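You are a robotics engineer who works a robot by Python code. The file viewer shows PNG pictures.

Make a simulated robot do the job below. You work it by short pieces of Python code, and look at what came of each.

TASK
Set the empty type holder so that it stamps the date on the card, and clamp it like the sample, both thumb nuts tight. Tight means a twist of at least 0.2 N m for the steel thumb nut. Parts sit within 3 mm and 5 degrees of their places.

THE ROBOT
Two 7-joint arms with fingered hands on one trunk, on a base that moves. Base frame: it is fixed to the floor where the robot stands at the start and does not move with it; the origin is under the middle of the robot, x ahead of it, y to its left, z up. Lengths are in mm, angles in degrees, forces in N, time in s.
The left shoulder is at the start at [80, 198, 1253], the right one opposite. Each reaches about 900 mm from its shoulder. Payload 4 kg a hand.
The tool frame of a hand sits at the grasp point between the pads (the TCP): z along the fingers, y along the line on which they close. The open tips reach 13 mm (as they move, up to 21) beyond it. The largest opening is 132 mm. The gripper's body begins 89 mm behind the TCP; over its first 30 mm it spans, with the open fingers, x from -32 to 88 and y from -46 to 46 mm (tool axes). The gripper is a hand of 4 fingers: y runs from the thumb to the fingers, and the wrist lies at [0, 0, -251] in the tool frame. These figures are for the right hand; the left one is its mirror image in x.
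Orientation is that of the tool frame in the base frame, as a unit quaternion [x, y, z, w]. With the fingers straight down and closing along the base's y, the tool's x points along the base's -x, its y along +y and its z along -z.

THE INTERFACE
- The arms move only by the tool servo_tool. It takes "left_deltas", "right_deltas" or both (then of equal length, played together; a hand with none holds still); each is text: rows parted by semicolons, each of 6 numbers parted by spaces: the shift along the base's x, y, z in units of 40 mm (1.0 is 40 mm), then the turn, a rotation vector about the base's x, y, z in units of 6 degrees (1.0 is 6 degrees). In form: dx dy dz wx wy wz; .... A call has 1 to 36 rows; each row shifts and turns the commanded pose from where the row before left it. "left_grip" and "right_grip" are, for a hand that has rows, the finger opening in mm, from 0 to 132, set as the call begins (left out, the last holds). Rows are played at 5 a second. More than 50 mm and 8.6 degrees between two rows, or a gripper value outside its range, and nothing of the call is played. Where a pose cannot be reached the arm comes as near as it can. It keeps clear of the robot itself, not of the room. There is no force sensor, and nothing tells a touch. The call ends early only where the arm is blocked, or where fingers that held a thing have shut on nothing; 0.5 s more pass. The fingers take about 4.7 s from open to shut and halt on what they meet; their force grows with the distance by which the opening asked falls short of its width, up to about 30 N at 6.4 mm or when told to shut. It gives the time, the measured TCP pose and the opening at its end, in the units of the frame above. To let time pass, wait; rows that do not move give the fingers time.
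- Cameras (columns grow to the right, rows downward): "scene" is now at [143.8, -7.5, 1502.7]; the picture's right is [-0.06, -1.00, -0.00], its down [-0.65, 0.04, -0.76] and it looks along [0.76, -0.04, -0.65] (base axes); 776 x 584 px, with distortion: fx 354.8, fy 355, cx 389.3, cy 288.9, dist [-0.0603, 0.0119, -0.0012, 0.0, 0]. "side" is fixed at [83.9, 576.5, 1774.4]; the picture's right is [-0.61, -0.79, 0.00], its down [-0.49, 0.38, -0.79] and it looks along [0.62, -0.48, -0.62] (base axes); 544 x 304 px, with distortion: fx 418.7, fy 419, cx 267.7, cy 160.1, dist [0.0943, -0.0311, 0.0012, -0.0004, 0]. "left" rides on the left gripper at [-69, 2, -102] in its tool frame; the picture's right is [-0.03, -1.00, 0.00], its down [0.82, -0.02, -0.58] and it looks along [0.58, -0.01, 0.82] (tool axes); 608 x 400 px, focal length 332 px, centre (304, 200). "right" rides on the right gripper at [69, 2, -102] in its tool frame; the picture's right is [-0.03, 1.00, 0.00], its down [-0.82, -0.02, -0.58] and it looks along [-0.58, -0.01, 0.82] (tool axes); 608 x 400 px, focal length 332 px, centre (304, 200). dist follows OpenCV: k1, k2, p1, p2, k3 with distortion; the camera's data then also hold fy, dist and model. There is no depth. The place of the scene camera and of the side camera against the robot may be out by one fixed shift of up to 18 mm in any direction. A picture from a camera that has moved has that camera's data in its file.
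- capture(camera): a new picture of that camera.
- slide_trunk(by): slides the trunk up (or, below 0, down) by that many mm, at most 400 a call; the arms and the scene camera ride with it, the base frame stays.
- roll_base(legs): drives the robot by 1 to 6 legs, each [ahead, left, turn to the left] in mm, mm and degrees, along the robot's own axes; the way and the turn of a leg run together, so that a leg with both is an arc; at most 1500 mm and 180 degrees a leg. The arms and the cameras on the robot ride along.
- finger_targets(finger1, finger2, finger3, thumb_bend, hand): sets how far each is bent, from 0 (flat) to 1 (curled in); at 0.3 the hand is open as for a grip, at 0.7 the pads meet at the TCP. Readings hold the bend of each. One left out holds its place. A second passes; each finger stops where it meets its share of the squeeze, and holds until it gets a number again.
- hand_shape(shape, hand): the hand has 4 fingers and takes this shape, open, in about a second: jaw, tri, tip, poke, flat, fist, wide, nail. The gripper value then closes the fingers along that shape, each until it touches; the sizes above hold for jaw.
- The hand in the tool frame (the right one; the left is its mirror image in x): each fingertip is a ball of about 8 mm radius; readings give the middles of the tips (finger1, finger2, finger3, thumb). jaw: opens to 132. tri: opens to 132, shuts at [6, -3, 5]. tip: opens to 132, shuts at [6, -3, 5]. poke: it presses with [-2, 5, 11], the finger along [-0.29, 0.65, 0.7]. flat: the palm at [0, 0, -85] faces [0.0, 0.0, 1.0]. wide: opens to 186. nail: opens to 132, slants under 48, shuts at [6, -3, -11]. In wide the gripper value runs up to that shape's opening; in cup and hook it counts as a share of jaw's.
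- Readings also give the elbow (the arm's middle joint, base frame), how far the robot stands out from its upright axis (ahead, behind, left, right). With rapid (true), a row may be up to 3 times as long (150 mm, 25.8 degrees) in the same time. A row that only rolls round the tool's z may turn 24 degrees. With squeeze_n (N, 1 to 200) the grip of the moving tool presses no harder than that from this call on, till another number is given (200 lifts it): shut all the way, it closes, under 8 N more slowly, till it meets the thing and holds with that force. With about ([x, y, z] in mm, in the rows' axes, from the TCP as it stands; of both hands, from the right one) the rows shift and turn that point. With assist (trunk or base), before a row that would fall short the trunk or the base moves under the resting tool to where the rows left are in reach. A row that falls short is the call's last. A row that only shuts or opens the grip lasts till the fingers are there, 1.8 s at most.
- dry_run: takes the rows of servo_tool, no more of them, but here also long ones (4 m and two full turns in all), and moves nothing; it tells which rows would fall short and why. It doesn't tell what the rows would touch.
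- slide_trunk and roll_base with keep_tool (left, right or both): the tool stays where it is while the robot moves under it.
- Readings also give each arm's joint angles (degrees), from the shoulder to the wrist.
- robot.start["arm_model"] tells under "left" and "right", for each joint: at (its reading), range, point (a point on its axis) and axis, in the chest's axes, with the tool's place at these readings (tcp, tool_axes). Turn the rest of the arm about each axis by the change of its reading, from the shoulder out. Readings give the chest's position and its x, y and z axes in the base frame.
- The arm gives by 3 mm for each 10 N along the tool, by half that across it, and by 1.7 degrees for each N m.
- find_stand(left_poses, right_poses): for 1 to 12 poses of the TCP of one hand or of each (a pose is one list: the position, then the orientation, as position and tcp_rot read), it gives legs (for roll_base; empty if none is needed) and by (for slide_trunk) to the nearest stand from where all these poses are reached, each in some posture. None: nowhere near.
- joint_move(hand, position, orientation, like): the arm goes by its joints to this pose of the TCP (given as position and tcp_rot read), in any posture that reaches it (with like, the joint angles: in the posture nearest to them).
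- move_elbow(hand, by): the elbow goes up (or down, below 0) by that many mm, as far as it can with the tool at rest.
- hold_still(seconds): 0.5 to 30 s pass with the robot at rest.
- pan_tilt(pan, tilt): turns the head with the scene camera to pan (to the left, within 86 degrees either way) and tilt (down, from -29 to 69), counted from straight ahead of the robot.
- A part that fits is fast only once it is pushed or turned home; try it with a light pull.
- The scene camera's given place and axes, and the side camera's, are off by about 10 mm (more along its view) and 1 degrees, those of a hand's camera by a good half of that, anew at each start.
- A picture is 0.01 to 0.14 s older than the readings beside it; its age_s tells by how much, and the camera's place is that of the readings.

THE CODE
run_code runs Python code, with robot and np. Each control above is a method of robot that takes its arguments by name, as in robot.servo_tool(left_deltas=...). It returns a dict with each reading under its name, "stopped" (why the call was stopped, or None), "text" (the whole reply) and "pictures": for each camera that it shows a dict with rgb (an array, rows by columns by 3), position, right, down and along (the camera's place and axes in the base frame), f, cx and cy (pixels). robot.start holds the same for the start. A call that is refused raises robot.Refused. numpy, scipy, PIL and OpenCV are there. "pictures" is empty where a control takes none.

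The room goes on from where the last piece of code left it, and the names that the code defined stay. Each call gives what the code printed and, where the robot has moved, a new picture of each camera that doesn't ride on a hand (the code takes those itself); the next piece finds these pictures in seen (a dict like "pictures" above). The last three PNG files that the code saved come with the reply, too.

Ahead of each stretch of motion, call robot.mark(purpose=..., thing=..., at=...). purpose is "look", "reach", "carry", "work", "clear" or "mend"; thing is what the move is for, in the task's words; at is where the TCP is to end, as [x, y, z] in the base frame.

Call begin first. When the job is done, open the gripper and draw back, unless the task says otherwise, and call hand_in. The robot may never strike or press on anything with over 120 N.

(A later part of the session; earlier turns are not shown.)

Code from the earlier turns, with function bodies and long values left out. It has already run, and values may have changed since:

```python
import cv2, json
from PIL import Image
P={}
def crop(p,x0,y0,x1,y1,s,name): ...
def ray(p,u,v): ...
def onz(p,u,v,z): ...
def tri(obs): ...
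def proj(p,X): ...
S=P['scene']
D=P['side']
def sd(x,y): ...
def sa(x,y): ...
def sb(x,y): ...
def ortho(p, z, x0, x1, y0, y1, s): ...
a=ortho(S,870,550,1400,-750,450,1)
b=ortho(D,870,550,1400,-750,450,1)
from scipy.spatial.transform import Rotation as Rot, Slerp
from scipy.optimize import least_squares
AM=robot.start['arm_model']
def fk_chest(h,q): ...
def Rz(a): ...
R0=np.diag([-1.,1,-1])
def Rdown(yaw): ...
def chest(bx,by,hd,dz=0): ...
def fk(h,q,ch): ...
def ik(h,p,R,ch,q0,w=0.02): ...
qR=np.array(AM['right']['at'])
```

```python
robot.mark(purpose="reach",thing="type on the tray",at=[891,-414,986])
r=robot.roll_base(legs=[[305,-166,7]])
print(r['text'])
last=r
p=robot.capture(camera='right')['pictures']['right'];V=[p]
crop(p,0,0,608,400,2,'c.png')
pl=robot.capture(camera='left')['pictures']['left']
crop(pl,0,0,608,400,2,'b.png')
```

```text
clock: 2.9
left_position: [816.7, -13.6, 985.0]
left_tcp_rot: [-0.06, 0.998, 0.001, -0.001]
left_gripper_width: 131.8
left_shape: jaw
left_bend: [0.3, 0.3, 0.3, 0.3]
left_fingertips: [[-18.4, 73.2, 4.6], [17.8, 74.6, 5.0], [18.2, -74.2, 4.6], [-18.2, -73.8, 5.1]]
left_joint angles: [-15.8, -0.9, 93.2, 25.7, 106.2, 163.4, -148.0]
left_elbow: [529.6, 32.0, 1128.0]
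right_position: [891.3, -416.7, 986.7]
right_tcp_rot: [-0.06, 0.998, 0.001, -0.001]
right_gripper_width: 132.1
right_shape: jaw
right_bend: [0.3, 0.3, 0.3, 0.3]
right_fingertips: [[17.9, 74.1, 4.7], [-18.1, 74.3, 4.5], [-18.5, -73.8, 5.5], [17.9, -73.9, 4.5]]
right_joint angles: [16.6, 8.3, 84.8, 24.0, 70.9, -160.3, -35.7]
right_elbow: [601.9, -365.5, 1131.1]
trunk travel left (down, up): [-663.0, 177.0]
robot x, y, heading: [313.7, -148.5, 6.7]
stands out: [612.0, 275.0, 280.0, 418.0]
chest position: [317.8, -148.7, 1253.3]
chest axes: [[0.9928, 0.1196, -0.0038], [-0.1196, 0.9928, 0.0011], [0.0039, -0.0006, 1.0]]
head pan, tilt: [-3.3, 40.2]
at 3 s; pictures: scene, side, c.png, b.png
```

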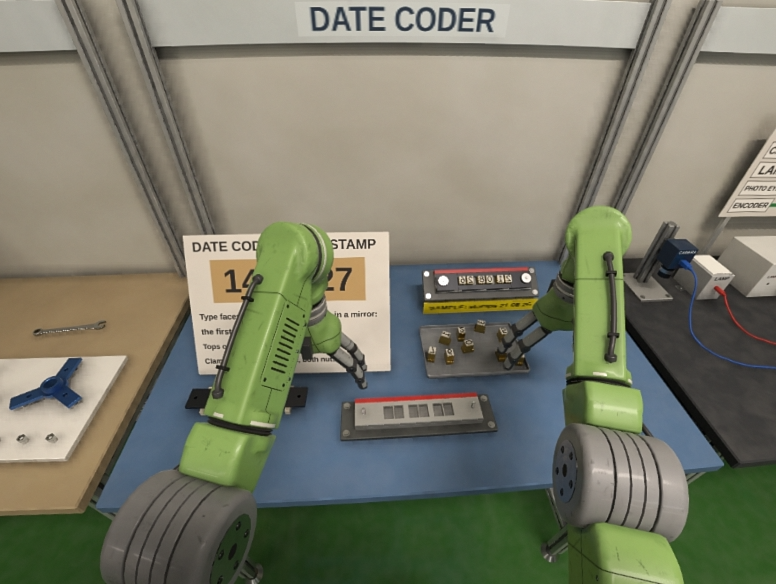

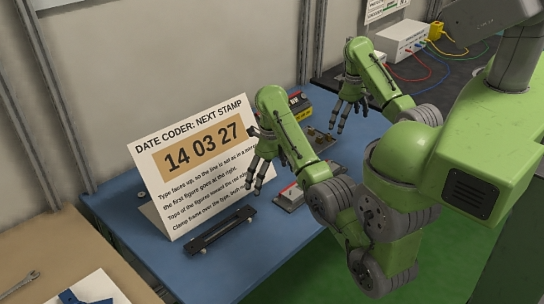

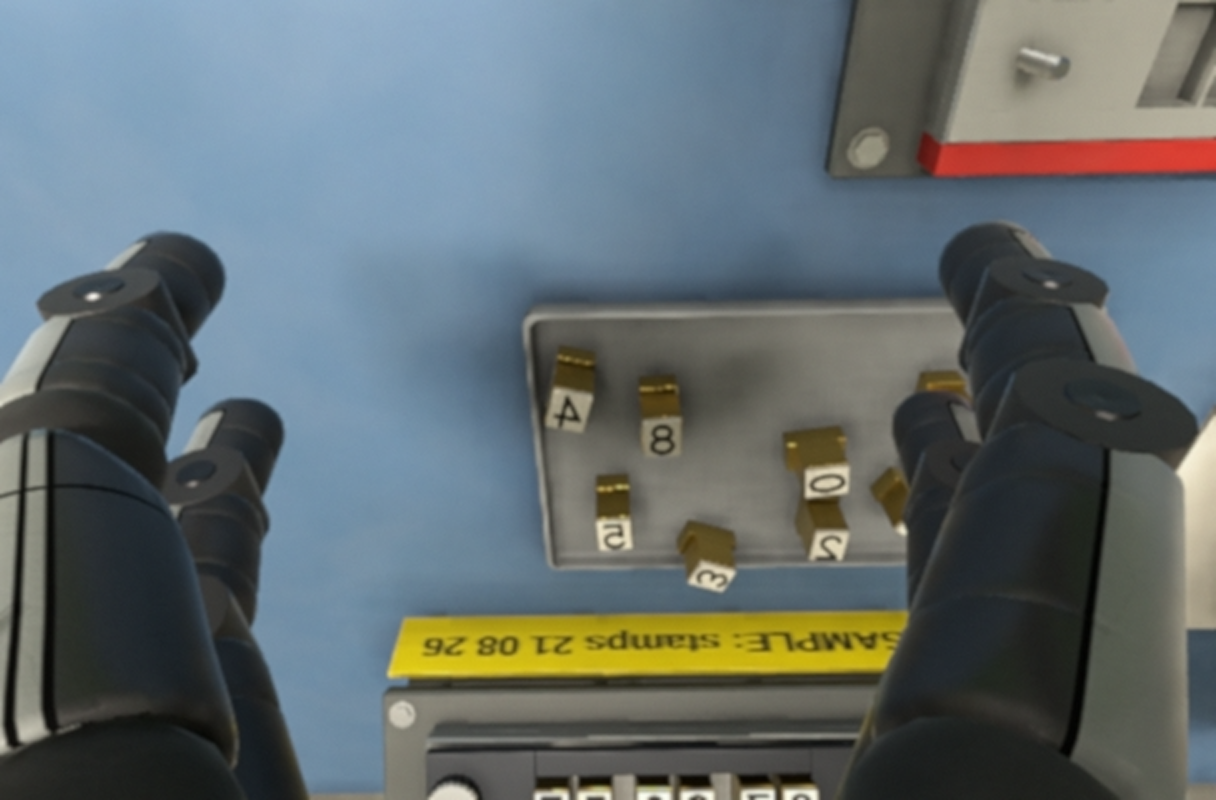

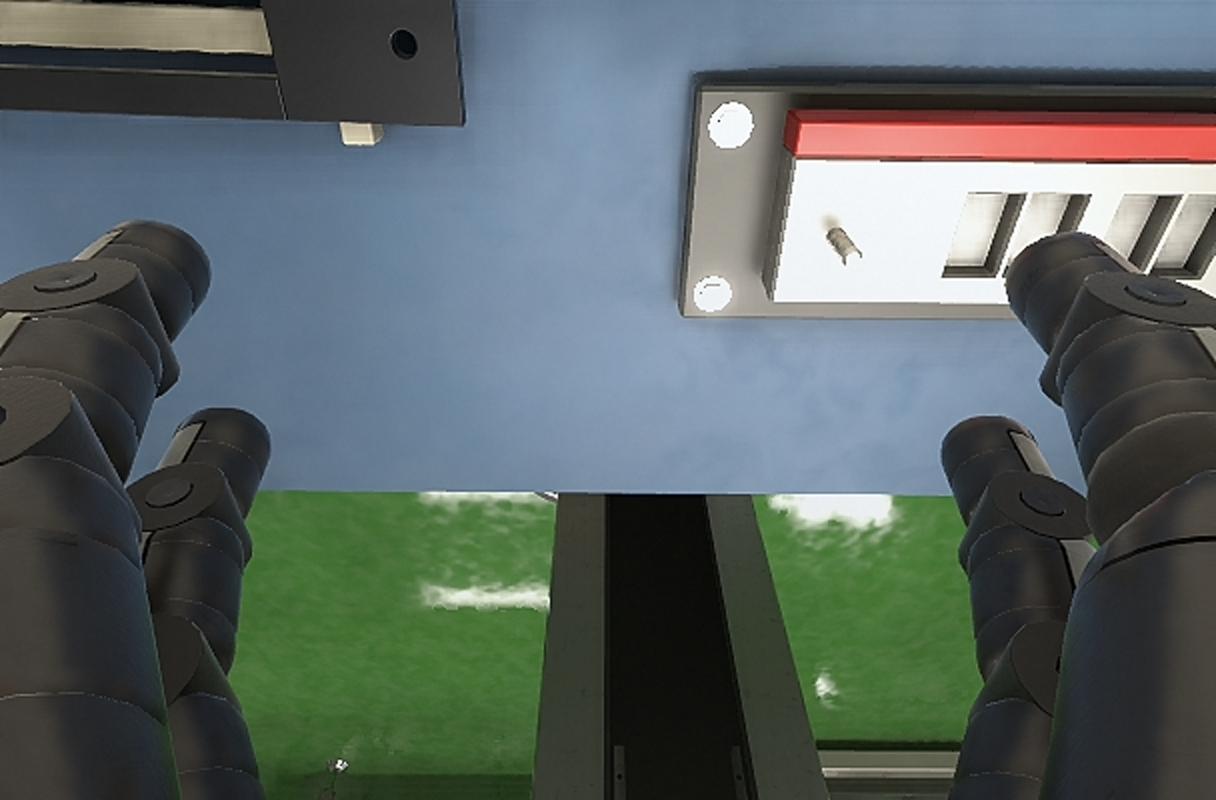

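```python
S1=seen['scene'];D1=seen['side'];VL=[pl]
def cap(c,n=4):
    ps=[robot.capture(camera=c)['pictures'][c] for i in range(n)]
    p=dict(ps[-1]);p['rgb']=np.clip(np.mean([q['rgb'].astype(float) for q in ps],0)+.5,0,255).astype(np.uint8)
    return p
V[0]=cap('right');S1=cap('scene');VL[0]=cap('left')
print({k:v for k,v in V[0].items() if k!='rgb'})
print({k:v for k,v in S1.items() if k!='rgb'})
crop(V[0],255,140,495,310,5,'a.png')
crop(S1,410,260,545,385,8,'b.png')
crop(S1,330,380,510,450,7,'c.png')
```

```text
{'position': array([ 822.5, -423.1, 1087.5]), 'right': array([-0.09,  1.  , -0.  ]), 'down': array([0.82, 0.08, 0.57]), 'along': array([ 0.57,  0.05, -0.82]), 'f': 332.5, 'cx': 304.0, 'cy': 200.0, 'age_s': 0.046}
{'position': array([ 458.6, -139.2, 1502.5]), 'right': array([ 0.06, -1.  , -0.  ]), 'down': array([-0.65, -0.04, -0.76]), 'along': array([ 0.76,  0.05, -0.65]), 'f': 354.8, 'cx': 389.3, 'cy': 288.9, 'fy': 355.0, 'dist': array([-0.06,  0.01, -0.  ,  0.  ,  0.  ]), 'model': 'radial', 'age_s': 0.045}
at 3 s; pictures: a.png, b.png, c.png
```

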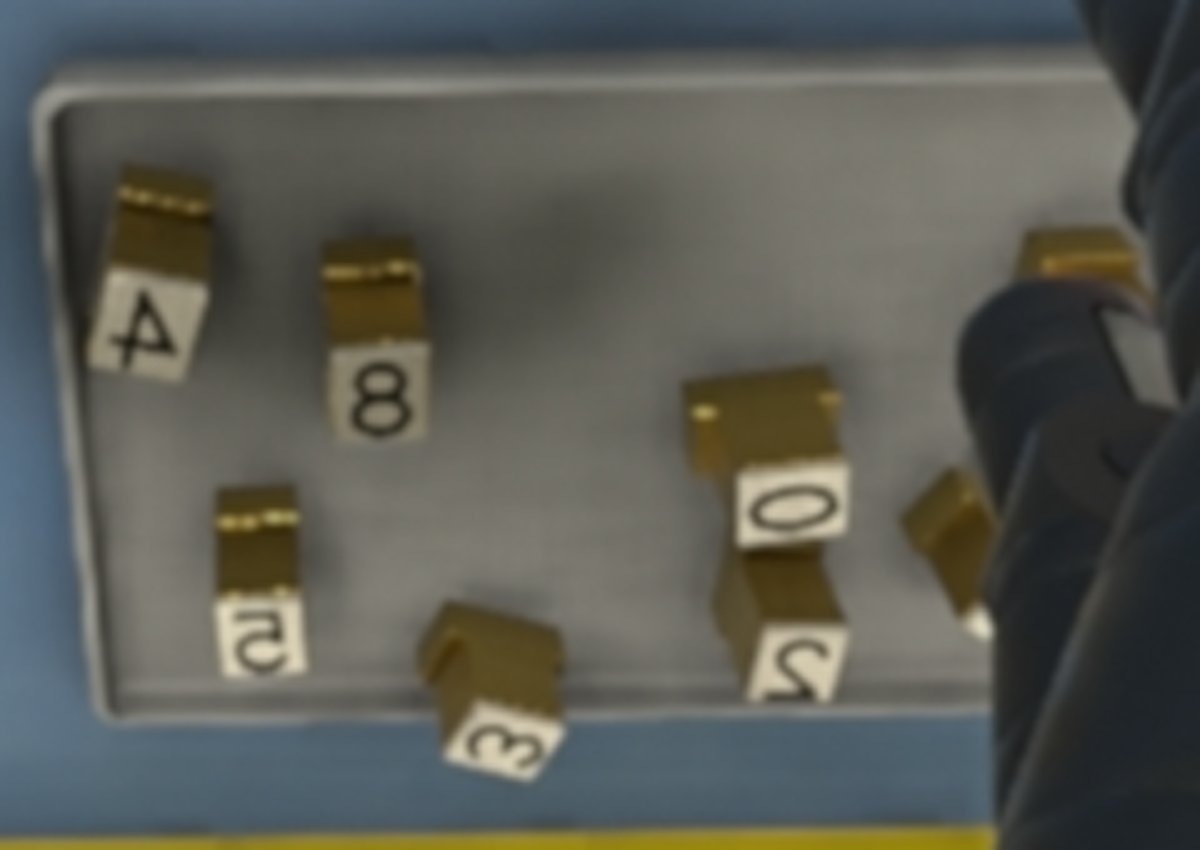

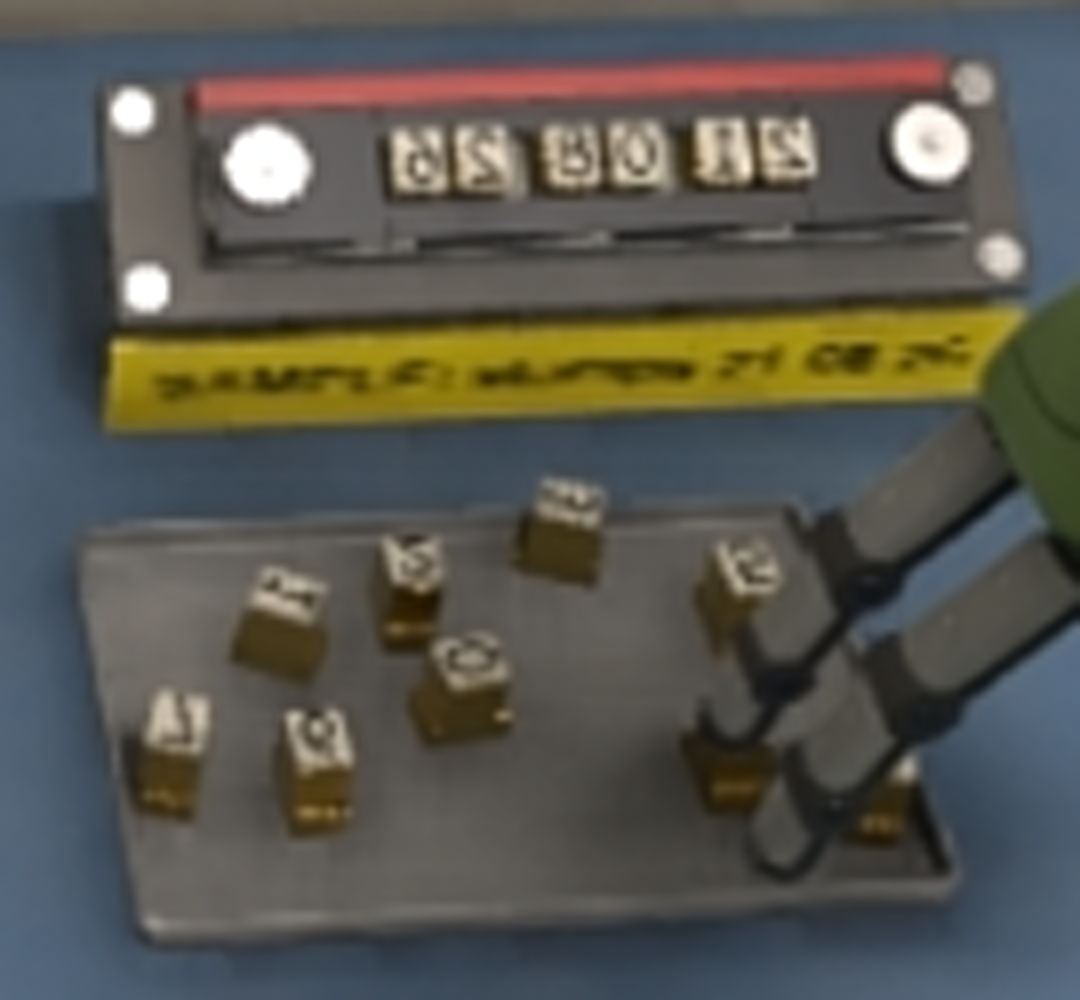

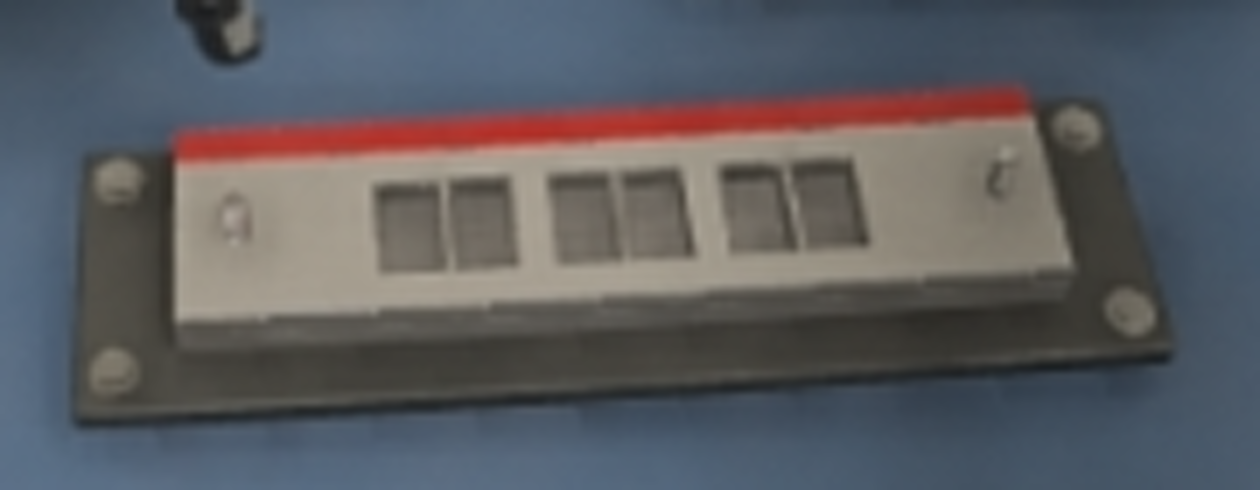

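```python
def ra(x,y): return (V[0],255+(x+.5)/5-.5,140+(y+.5)/5-.5)
def s1(x,y): return (S1,410+(x+.5)/8-.5,260+(y+.5)/8-.5)
for n,o in {'3':[ra(506,741),s1(570,500),sa(671,327)],'2':[ra(797,662),s1(412,560),sa(590,360)],'0':[ra(792,504),s1(470,660),sa(630,403)],
 'BL':[s1(290,595),sa(520,378),sd(888,320)],'FL':[s1(177,720),sa(474,436),sd(900,368)],'F2':[s1(318,737),sa(553,438),sd(945,350)]}.items(): print(n,tri(o))
def quatR(q): return Rot.from_quat(q).as_matrix()
def pose(h,r=None):
    r=r or last
    return np.array(r[h+'_position'],float),quatR(r[h+'_tcp_rot'])
def yaw_of(R): 
    M=R@R0.T; return np.degrees(np.arctan2(M[1,0]-M[0,1],M[0,0]+M[1,1]))
def rows_from(poses):
    out=[]
    for (p0,Ra),(p1,Rb) in zip(poses[:-1],poses[1:]):
        out.append(np.r_[(p1-p0)/40,np.degrees(Rot.from_matrix(Rb@Ra.T).as_rotvec())/6])
    return out
def txt(rows): return '; '.join(' '.join('%.5f'%v for v in r) for r in rows)
def line(p0,Ra,p1,Rb,n,ease=True):
    rv=Rot.from_matrix(Rb@Ra.T).as_rotvec();out=[]
    for i in range(1,n+1):
        s=i/n
        if ease: s=0.5*s+0.5*(3*s*s-2*s**3)
        out.append((p0+(np.array(p1,float)-p0)*s,Rot.from_rotvec(rv*s).as_matrix()@Ra))
    return out
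def show(r,hs=('right',)):
    print('t',r['clock'],'stopped',r['stopped'],'chest',r['chest position'])
    for h in hs:
        p,R=pose(h,r)
        print(h,p,'yaw %.2f'%yaw_of(R),'tilt',np.degrees(R[:2,2]),'w',r[h+'_gripper_width'],'\n  tips',r[h+'_fingertips'],'bend',r[h+'_bend'],'\n  q',r[h+'_joint angles'])
print(last['right_tcp_rot'],last['right_position'])
show(last,('left','right'))
```

```text
3 (array([1107.43, -336.89,  850.57]), [7.67, 3.02, 8.42])
2 (array([1073.02, -283.1 ,  854.78]), [7.8, 3.3, 7.8])
0 (array([1030.5 , -296.24,  856.17]), [8.81, 3.13, 7.77])
BL (array([1012.4 , -232.63,  893.76]), [5.69, 2.85, 7.61])
FL (array([ 960.9 , -199.6 ,  896.85]), [6.05, 2.29, 8.05])
F2 (array([ 956.72, -237.49,  897.35]), [6.04, 2.3, 7.89])
[-0.06, 0.998, 0.001, -0.001] [891.3, -416.7, 986.7]
t 2.9 stopped None chest [317.8, -148.7, 1253.3]
left [816.7 -13.6 985. ] yaw 6.88 tilt [-0.12  0.11] w 131.8 
  tips [[-18.4, 73.2, 4.6], [17.8, 74.6, 5.0], [18.2, -74.2, 4.6], [-18.2, -73.8, 5.1]] bend [0.3, 0.3, 0.3, 0.3] 
  q [-15.8, -0.9, 93.2, 25.7, 106.2, 163.4, -148.0]
right [ 891.3 -416.7  986.7] yaw 6.88 tilt [-0.12  0.11] w 132.1 
  tips [[17.9, 74.1, 4.7], [-18.1, 74.3, 4.5], [-18.5, -73.8, 5.5], [17.9, -73.9, 4.5]] bend [0.3, 0.3, 0.3, 0.3] 
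  q [16.6, 8.3, 84.8, 24.0, 70.9, -160.3, -35.7]
at 3 s; pictures: none, as the robot has not moved
```

```python
CMD={h:pose(h) for h in ('left','right')}
def play(paths,grips={},dry=False,**kw):
    global last
    a={}
    for h,ps in paths.items():
        a[h+'_deltas']=txt(rows_from([CMD[h]]+ps))
    if dry:
        r=robot.dry_run(**a);print(r['text']);return r
    for h,g in grips.items(): a[h+'_grip']=g
    r=robot.servo_tool(**a,**kw);last=r
    show(r,tuple(paths))
    for h,ps in paths.items():
        CMD[h]=ps[-1];p,R=pose(h,r)
        print('  err',h,p-ps[-1][0],np.degrees(Rot.from_matrix(R@ps[-1][1].T).as_rotvec()))
    if r['stopped']: print(r['text'])
    return r
pr=line(*CMD['right'],[945,-245,985],Rdown(7),14)
plf=line(*CMD['left'],[825,170,990],Rdown(97),14)
play({'right':pr,'left':plf},dry=True)
robot.mark(purpose="reach",thing="type figure 1 (left hand waits over the frame)",at=[945,-245,985])
r=play({'right':pr,'left':plf},{'left':90})
V.append(cap('right'));VL.append(cap('left'));S2=cap('scene');r2=r
crop(V[1],0,0,608,400,2,'c.png');crop(VL[1],0,0,608,400,2,'b.png')
```

```text
every row is in reach
left fingertips at the last pose, as now bent (base frame): [[748.0, 180.0, 987.0], [752.0, 144.0, 987.0], [899.0, 162.0, 987.0], [895.0, 198.0, 987.0]]
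right fingertips at the last pose, as now bent (base frame): [[915.0, -173.0, 981.0], [951.0, -169.0, 981.0], [969.0, -315.0, 981.0], [934.0, -320.0, 981.0]]
t 6.2 stopped None chest [316.4, -147.0, 1255.9]
right [ 943.8 -243.7  984.4] yaw 6.88 tilt [-0.11 -0.01] w 132.1 
  tips [[17.9, 74.1, 4.7], [-18.1, 74.3, 4.5], [-18.5, -73.8, 5.5], [17.9, -73.9, 4.5]] bend [0.3, 0.3, 0.3, 0.3] 
  q [-2.9, 25.3, 70.0, 16.8, 59.1, -146.7, -28.0]
left [825.  170.8 991.1] yaw 96.81 tilt [0.08 0.09] w 87.1 
  tips [[-17.5, 52.6, 5.4], [18.4, 53.1, 6.3], [18.3, -52.9, 6.4], [-17.4, -52.9, 5.6]] bend [0.43, 0.43, 0.43, 0.44] 
  q [7.2, 4.7, 87.0, 26.8, 104.6, 165.1, -82.6]
  err right [-1.2  1.3 -0.6] [-0.01  0.11 -0.12]
  err left [0.  0.8 1.1] [ 0.09 -0.08 -0.19]
at 6 s; pictures: scene, side, c.png, b.png
```

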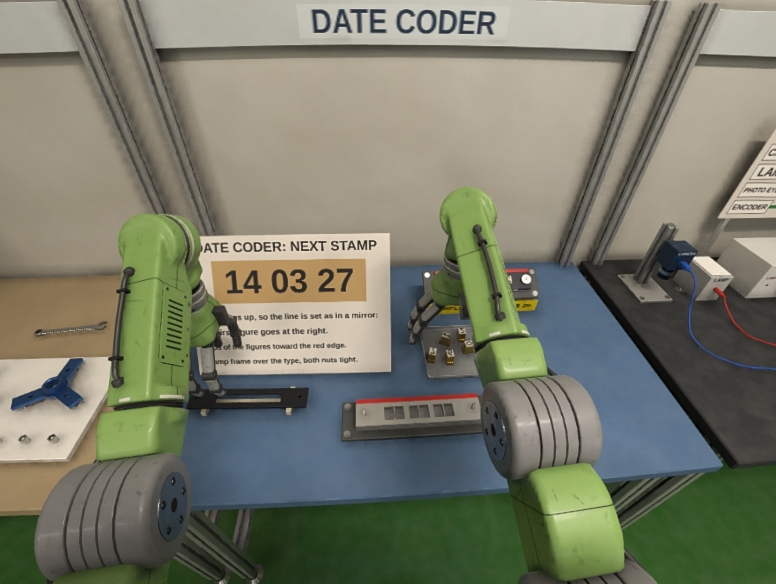

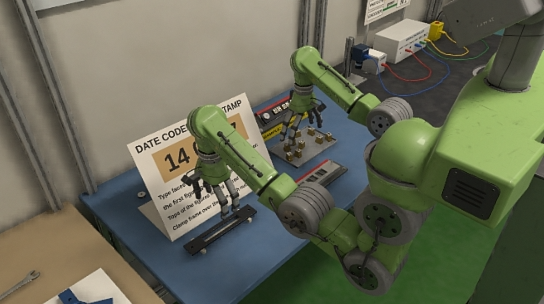

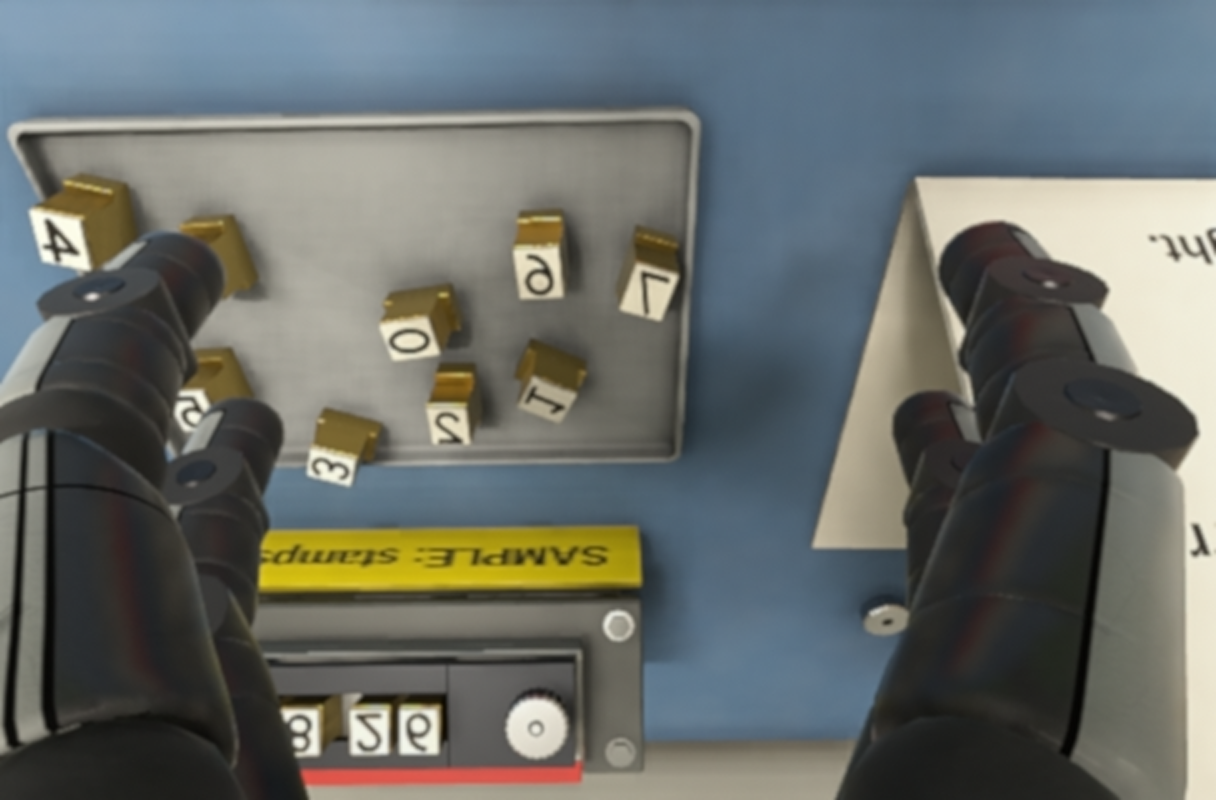

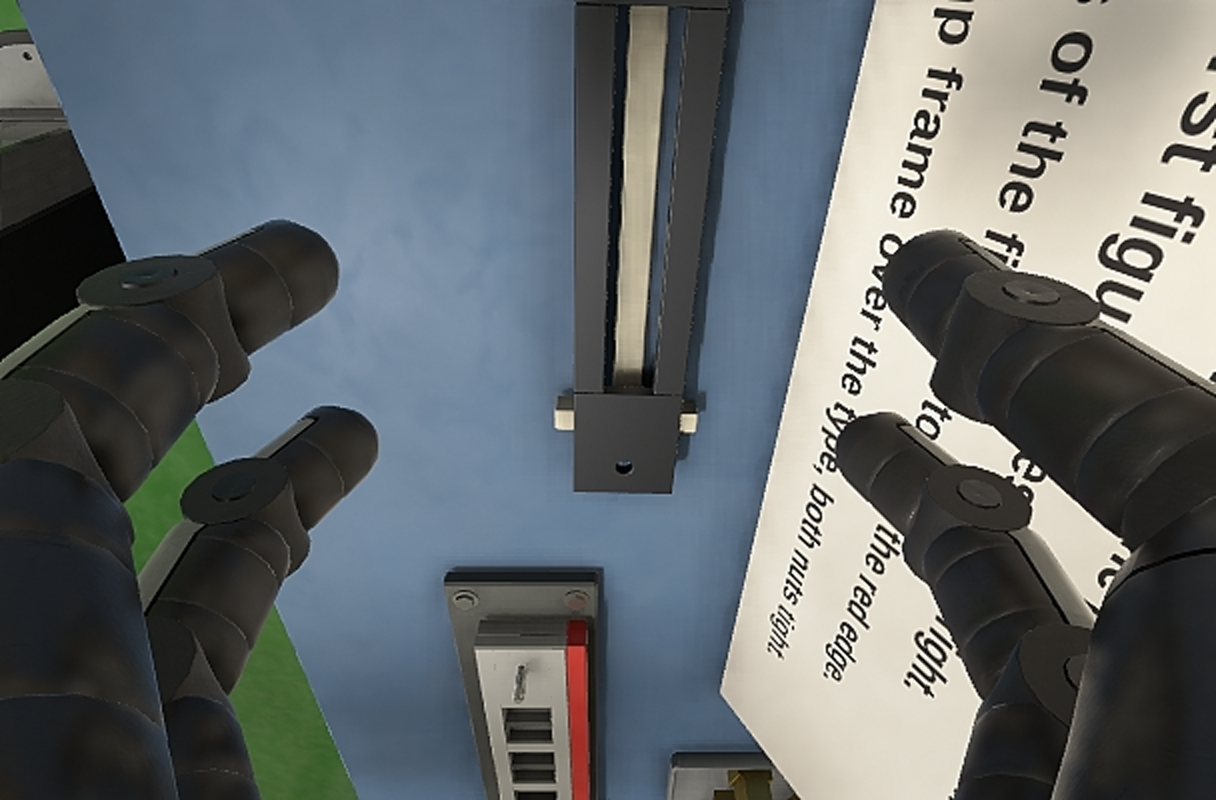

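```python
def gcrop(p,x0,y0,x1,y1,s,name=None,step=10,pts=None,lines=None,gain=1):
    im=p['rgb'] if isinstance(p,dict) else p
    im=cv2.resize(im[y0:y1,x0:x1],None,fx=s,fy=s,interpolation=cv2.INTER_CUBIC).copy()
    if gain!=1: im=(255*(im/255.)**(1/gain)).astype(np.uint8)
    T=lambda u,v:(int(round(((u-x0+.5)*s-.5)*16)),int(round(((v-y0+.5)*s-.5)*16)))
    if step:
        for u in range(-(-x0//step)*step,x1,step):
            X=int((u-x0+.5)*s);cv2.line(im,(X,0),(X,8),(255,255,0),1);cv2.putText(im,str(u),(X-12,20),0,0.4,(255,255,0),1)
        for v in range(-(-y0//step)*step,y1,step):
            Y=int((v-y0+.5)*s);cv2.line(im,(0,Y),(8,Y),(255,255,0),1);cv2.putText(im,str(v),(10,Y+4),0,0.4,(255,255,0),1)
    if pts is not None:
        for u,v in pts: cv2.circle(im,T(u,v),40,(255,0,255),1,cv2.LINE_AA,4)
    if lines is not None:
        for L in lines:
            col=(0,255,0)
            if isinstance(L,tuple): L,col=L
            for a,b in zip(L[:-1],L[1:]): cv2.line(im,T(*a),T(*b),col,1,cv2.LINE_AA,4)
    if name: Image.fromarray(im).save(name)
    return im
gcrop(V[1],140,90,360,255,6,'a.png')
gcrop(V[1],0,45,140,165,8,'b.png')
gcrop(V[1],220,260,470,400,5,'c.png')
def h2(p,x,y): return (p,(x+.5)/2-.5,(y+.5)/2-.5)
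for n,o in {'3':[ra(506,741),h2(V[1],332,467)],'2':[ra(797,662),h2(V[1],449,424)],'0':[ra(792,504),h2(V[1],410,338)],'4':[ra(148,324),h2(V[1],60,238)],
  'trayFR':[ra(48,103),h2(V[1],15,131)]}.items(): print(n,tri(o))
for n,o in {'hole':[h2(VL[0],403,44),h2(VL[1],624,467)],'scrB':[h2(VL[0],730,125),h2(VL[1],576,601)],'scrF':[h2(VL[0],712,293),h2(VL[1],464,601)],
  'frcorner':[h2(VL[0],463,125),h2(VL[1],574,491)],'blockFL':[h2(VL[0],775,301),h2(VL[1],476,648)]}.items(): print(n,tri(o))
```

```text
3 (array([1067.96, -349.94,  875.02]), [0.15, 0.15])
2 (array([1041.35, -300.44,  874.51]), [0.56, 0.56])
0 (array([1002.52, -312.74,  875.4 ]), [0.73, 0.73])
4 (array([ 974.11, -424.01,  877.22]), [0.59, 0.59])
trayFR (array([ 947.47, -442.09,  856.63]), [1.08, 1.08])
hole (array([849.61,  48.73, 871.35]), [0.77, 0.77])
scrB (array([840.24, -51.27, 866.63]), [1.32, 1.32])
scrF (array([781.8 , -59.63, 866.27]), [1.88, 1.88])
frcorner (array([829.59,  31.2 , 871.1 ]), [0.92, 0.92])
blockFL (array([790.34, -77.55, 882.1 ]), [0.92, 0.92])
at 6 s; pictures: a.png, b.png, c.png
```

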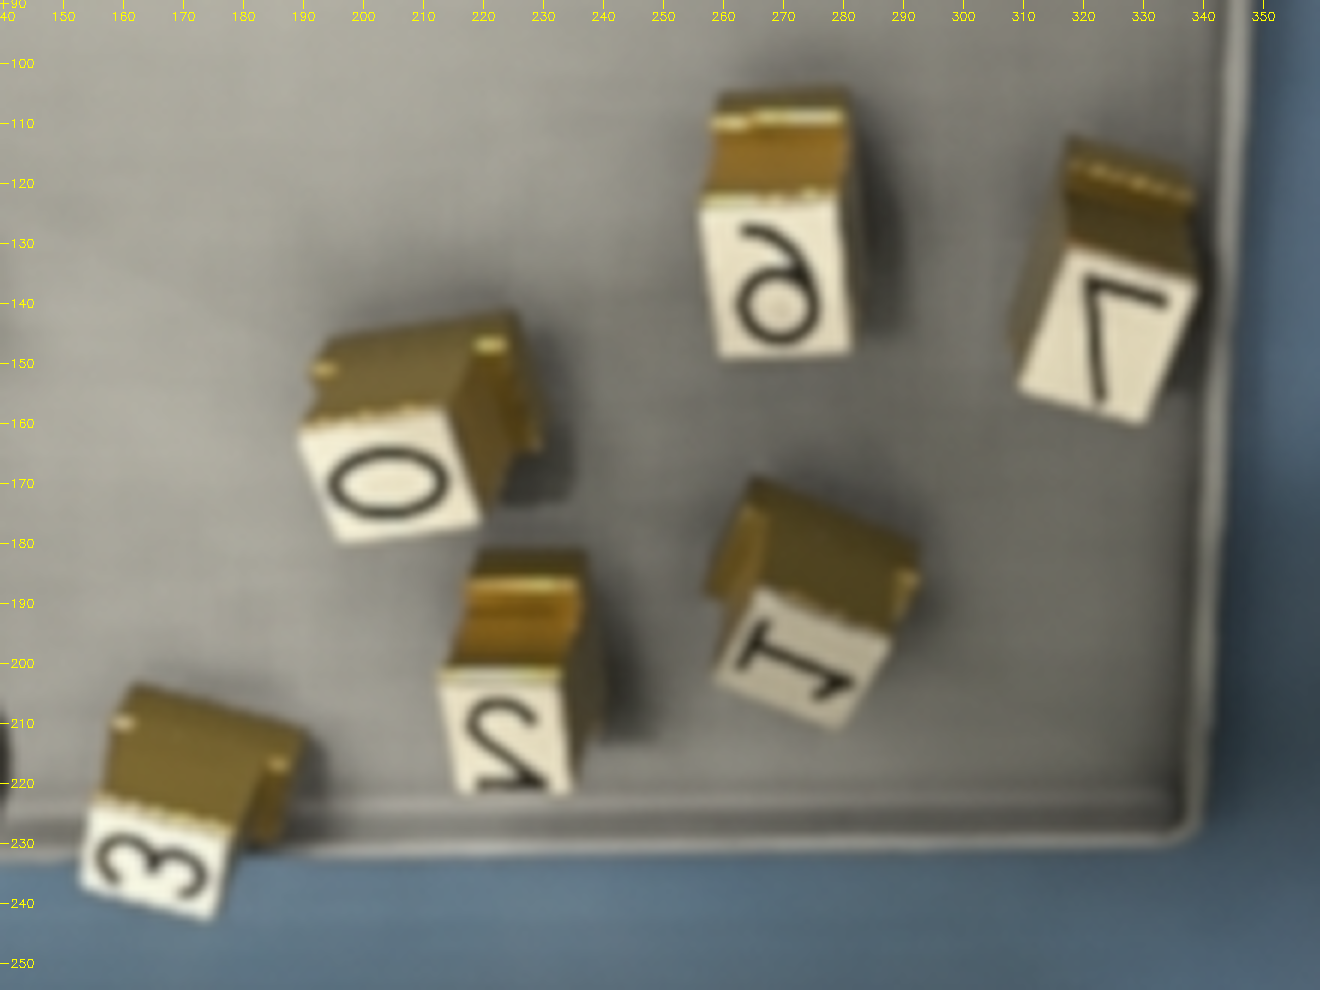

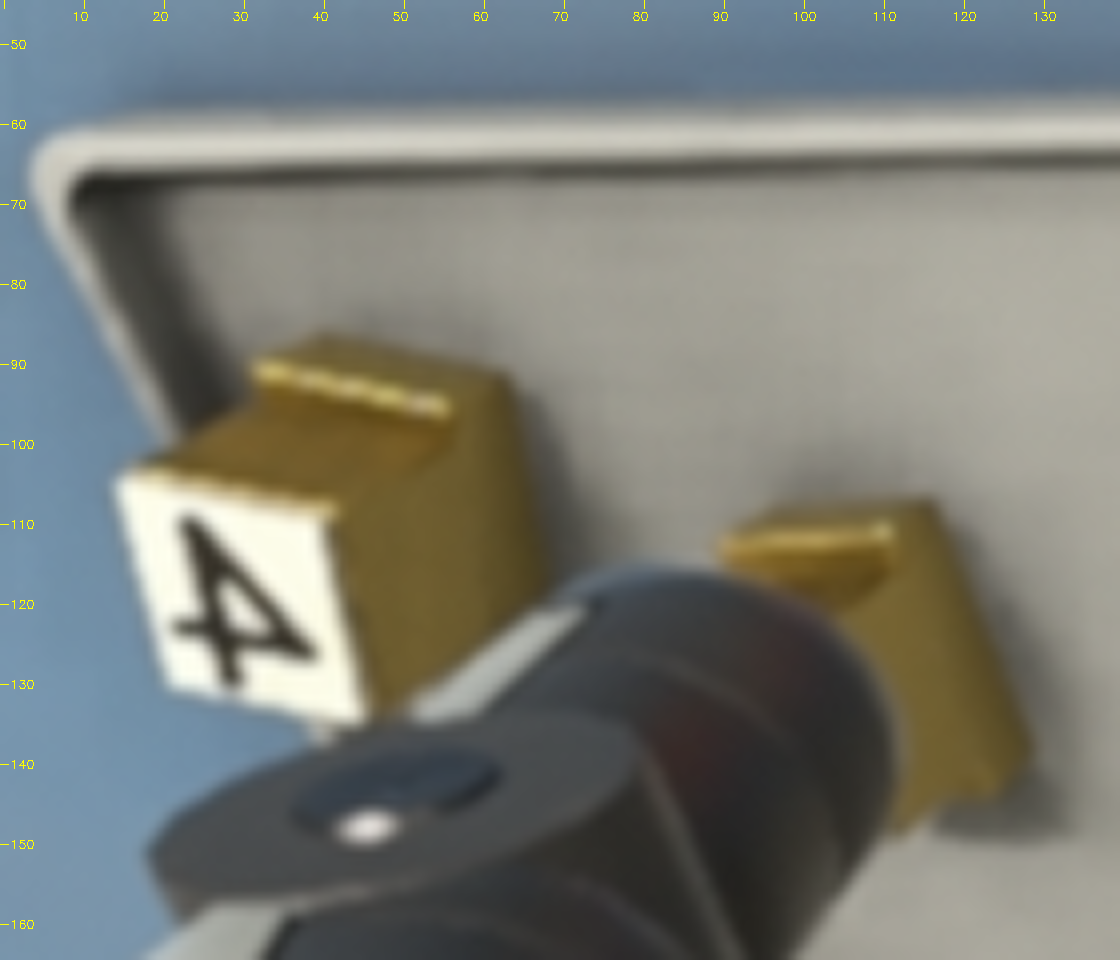

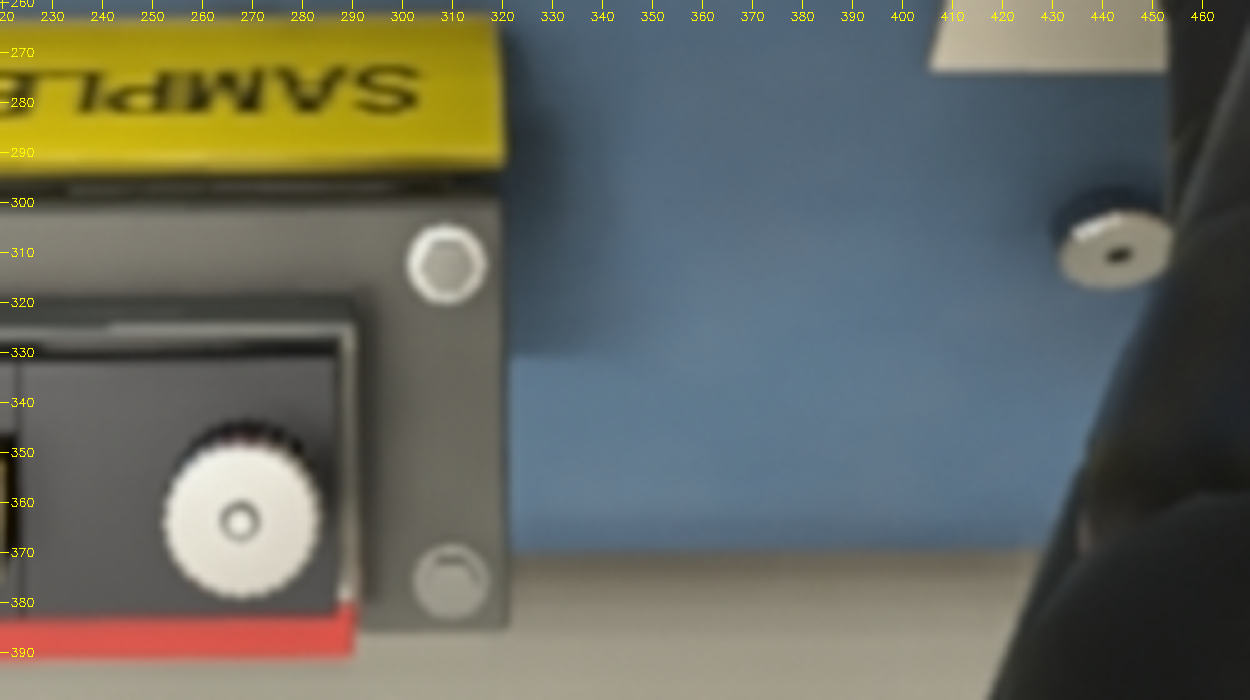

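```python
from scipy.ndimage import map_coordinates, gaussian_filter1d
def camR(p): 
    M=np.stack([p['right'],p['down'],p['along']],1).astype(float);u,_,vt=np.linalg.svd(M);return u@vt
for h,vs in (('right',V),('left',VL)):
    pp,RR=pose(h,r2);print(h,RR.T@(vs[1]['position']-pp));print(np.array2string(RR.T@camR(vs[1]),precision=4))
    pp,RR=pose(h,robot.start);print(h,RR.T@(P[h]['position']-pp));print(np.array2string(RR.T@camR(P[h]),precision=4))
def ball(p,c,r,n=40):
    d=c-p['position'];L=np.linalg.norm(d);d=d/L
    a=np.cross(d,p['down']);a/=np.linalg.norm(a);b=np.cross(d,a)
    t=np.linspace(0,2*np.pi,n);rr=r*np.sqrt(1-r*r/L/L)
    return proj(p,c-d*r*r/L+rr*(np.outer(np.cos(t),a)+np.outer(np.sin(t),b)))
def tipsW(h,r):
    pp,RR=pose(h,r);return np.array(r[h+'_fingertips'])@RR.T+pp
gcrop(V[1],0,80,608,280,2,'a.png',50,lines=[ball(V[1],c,8) for c in tipsW('right',r2)],gain=1.5)
gcrop(VL[1],0,80,608,280,2,'b.png',50,lines=[ball(VL[1],c,8) for c in tipsW('left',r2)],gain=1.5)
gcrop(S2,170,290,500,420,4,'c.png',50,lines=[ball(S2,c,8) for c in np.r_[tipsW('left',r2),tipsW('right',r2)]],gain=1.2)
```

```text
right [  69.91    0.77 -101.46]
[[-0.0258 -0.8158 -0.5778]
 [ 0.9997 -0.0192 -0.0174]
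 [ 0.0031 -0.578   0.816 ]]
right [  69.7    2.2 -102.3]
[[-0.0256 -0.8167 -0.5764]
 [ 0.9997 -0.0216 -0.0139]
 [-0.0011 -0.5766  0.817 ]]
left [ -68.73    1.63 -102.21]
[[-0.0245  0.815   0.5789]
 [-0.9997 -0.0224 -0.0109]
 [ 0.0041 -0.579   0.8153]]
left [ -69.      1.5  -100.16]
[[-0.0261  0.8142  0.58  ]
 [-0.9997 -0.021  -0.0156]
 [-0.0005 -0.5802  0.8145]]
at 6 s; pictures: a.png, b.png, c.png
```

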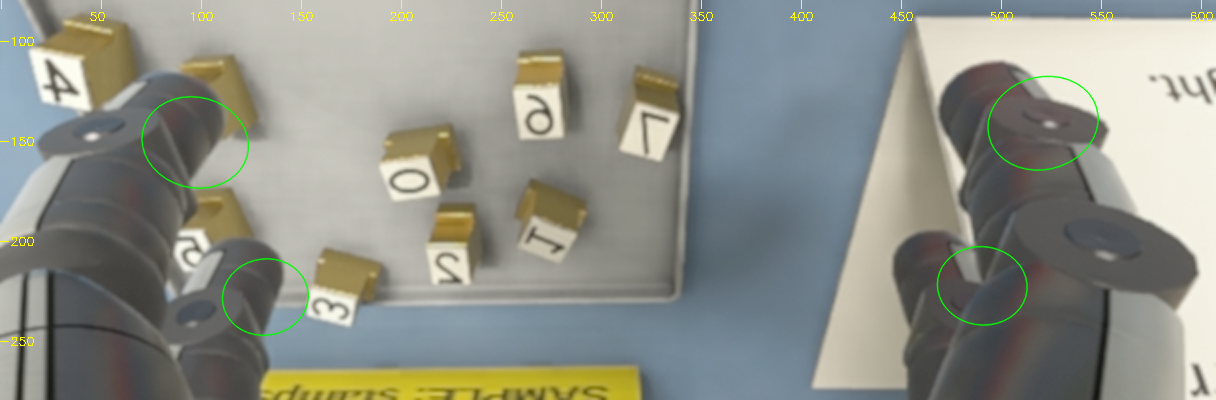

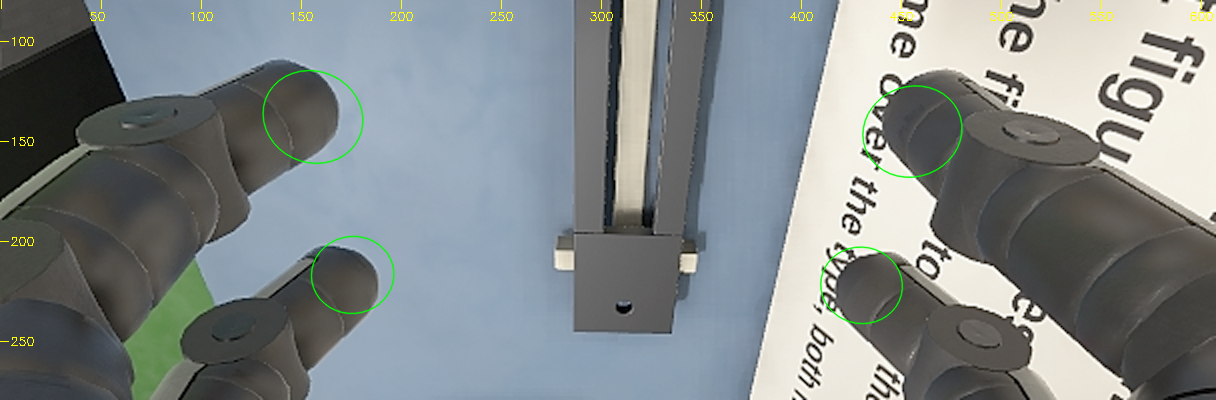

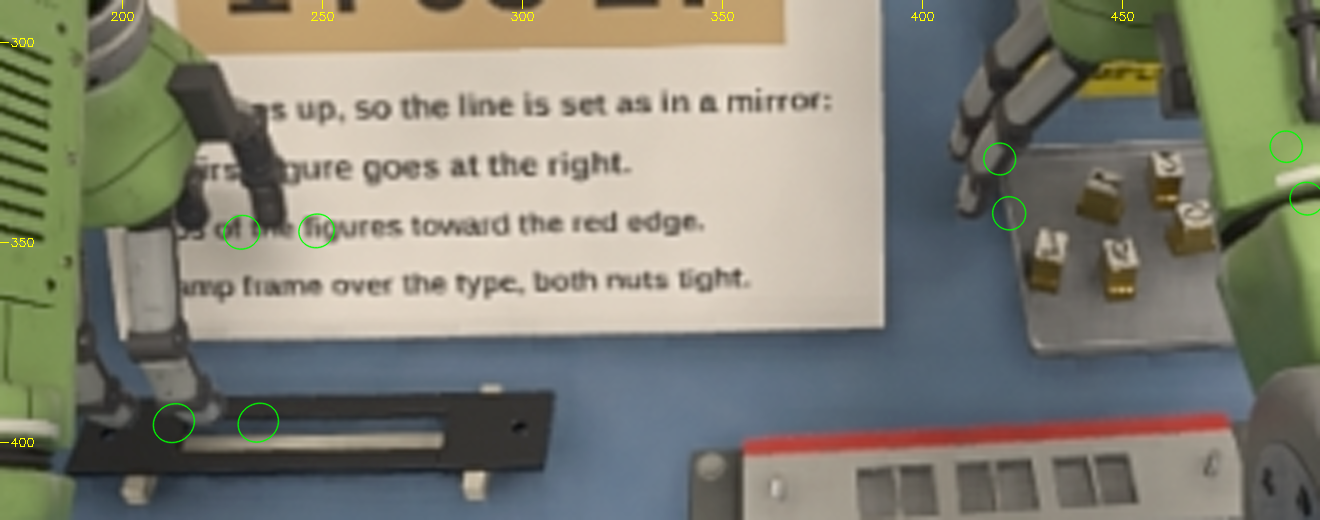

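```python
robot.mark(purpose="reach",thing="type figure 1",at=[1040,-262,880])
r=robot.hand_shape(shape='tip',hand='right');last=r;show(r)
p=cap('right');print(p['position'],V[1]['position'])
gcrop(p,0,0,608,400,2,'a.png',50,gain=1.3)
gcrop(V[0],255,165,445,305,7,'b.png')
gcrop(V[0],400,0,608,100,6,'c.png')
```

```text
t 7.1 stopped None chest [316.4, -147.3, 1255.9]
right [ 944.  -243.6  984.2] yaw 6.88 tilt [-0.11 -0.01] w 132.1 
  tips [[17.9, 74.1, 4.7], [-18.1, 74.3, 4.5], [-18.5, -73.8, 5.5], [17.9, -73.9, 4.5]] bend [0.3, 0.3, 0.3, 0.3] 
  q [-2.9, 25.4, 69.9, 16.9, 59.1, -146.6, -28.0]
[ 874.7 -251.3 1085.8] [ 874.5 -251.3 1086. ]
at 7 s; pictures: scene, side, a.png, b.png, c.png
```

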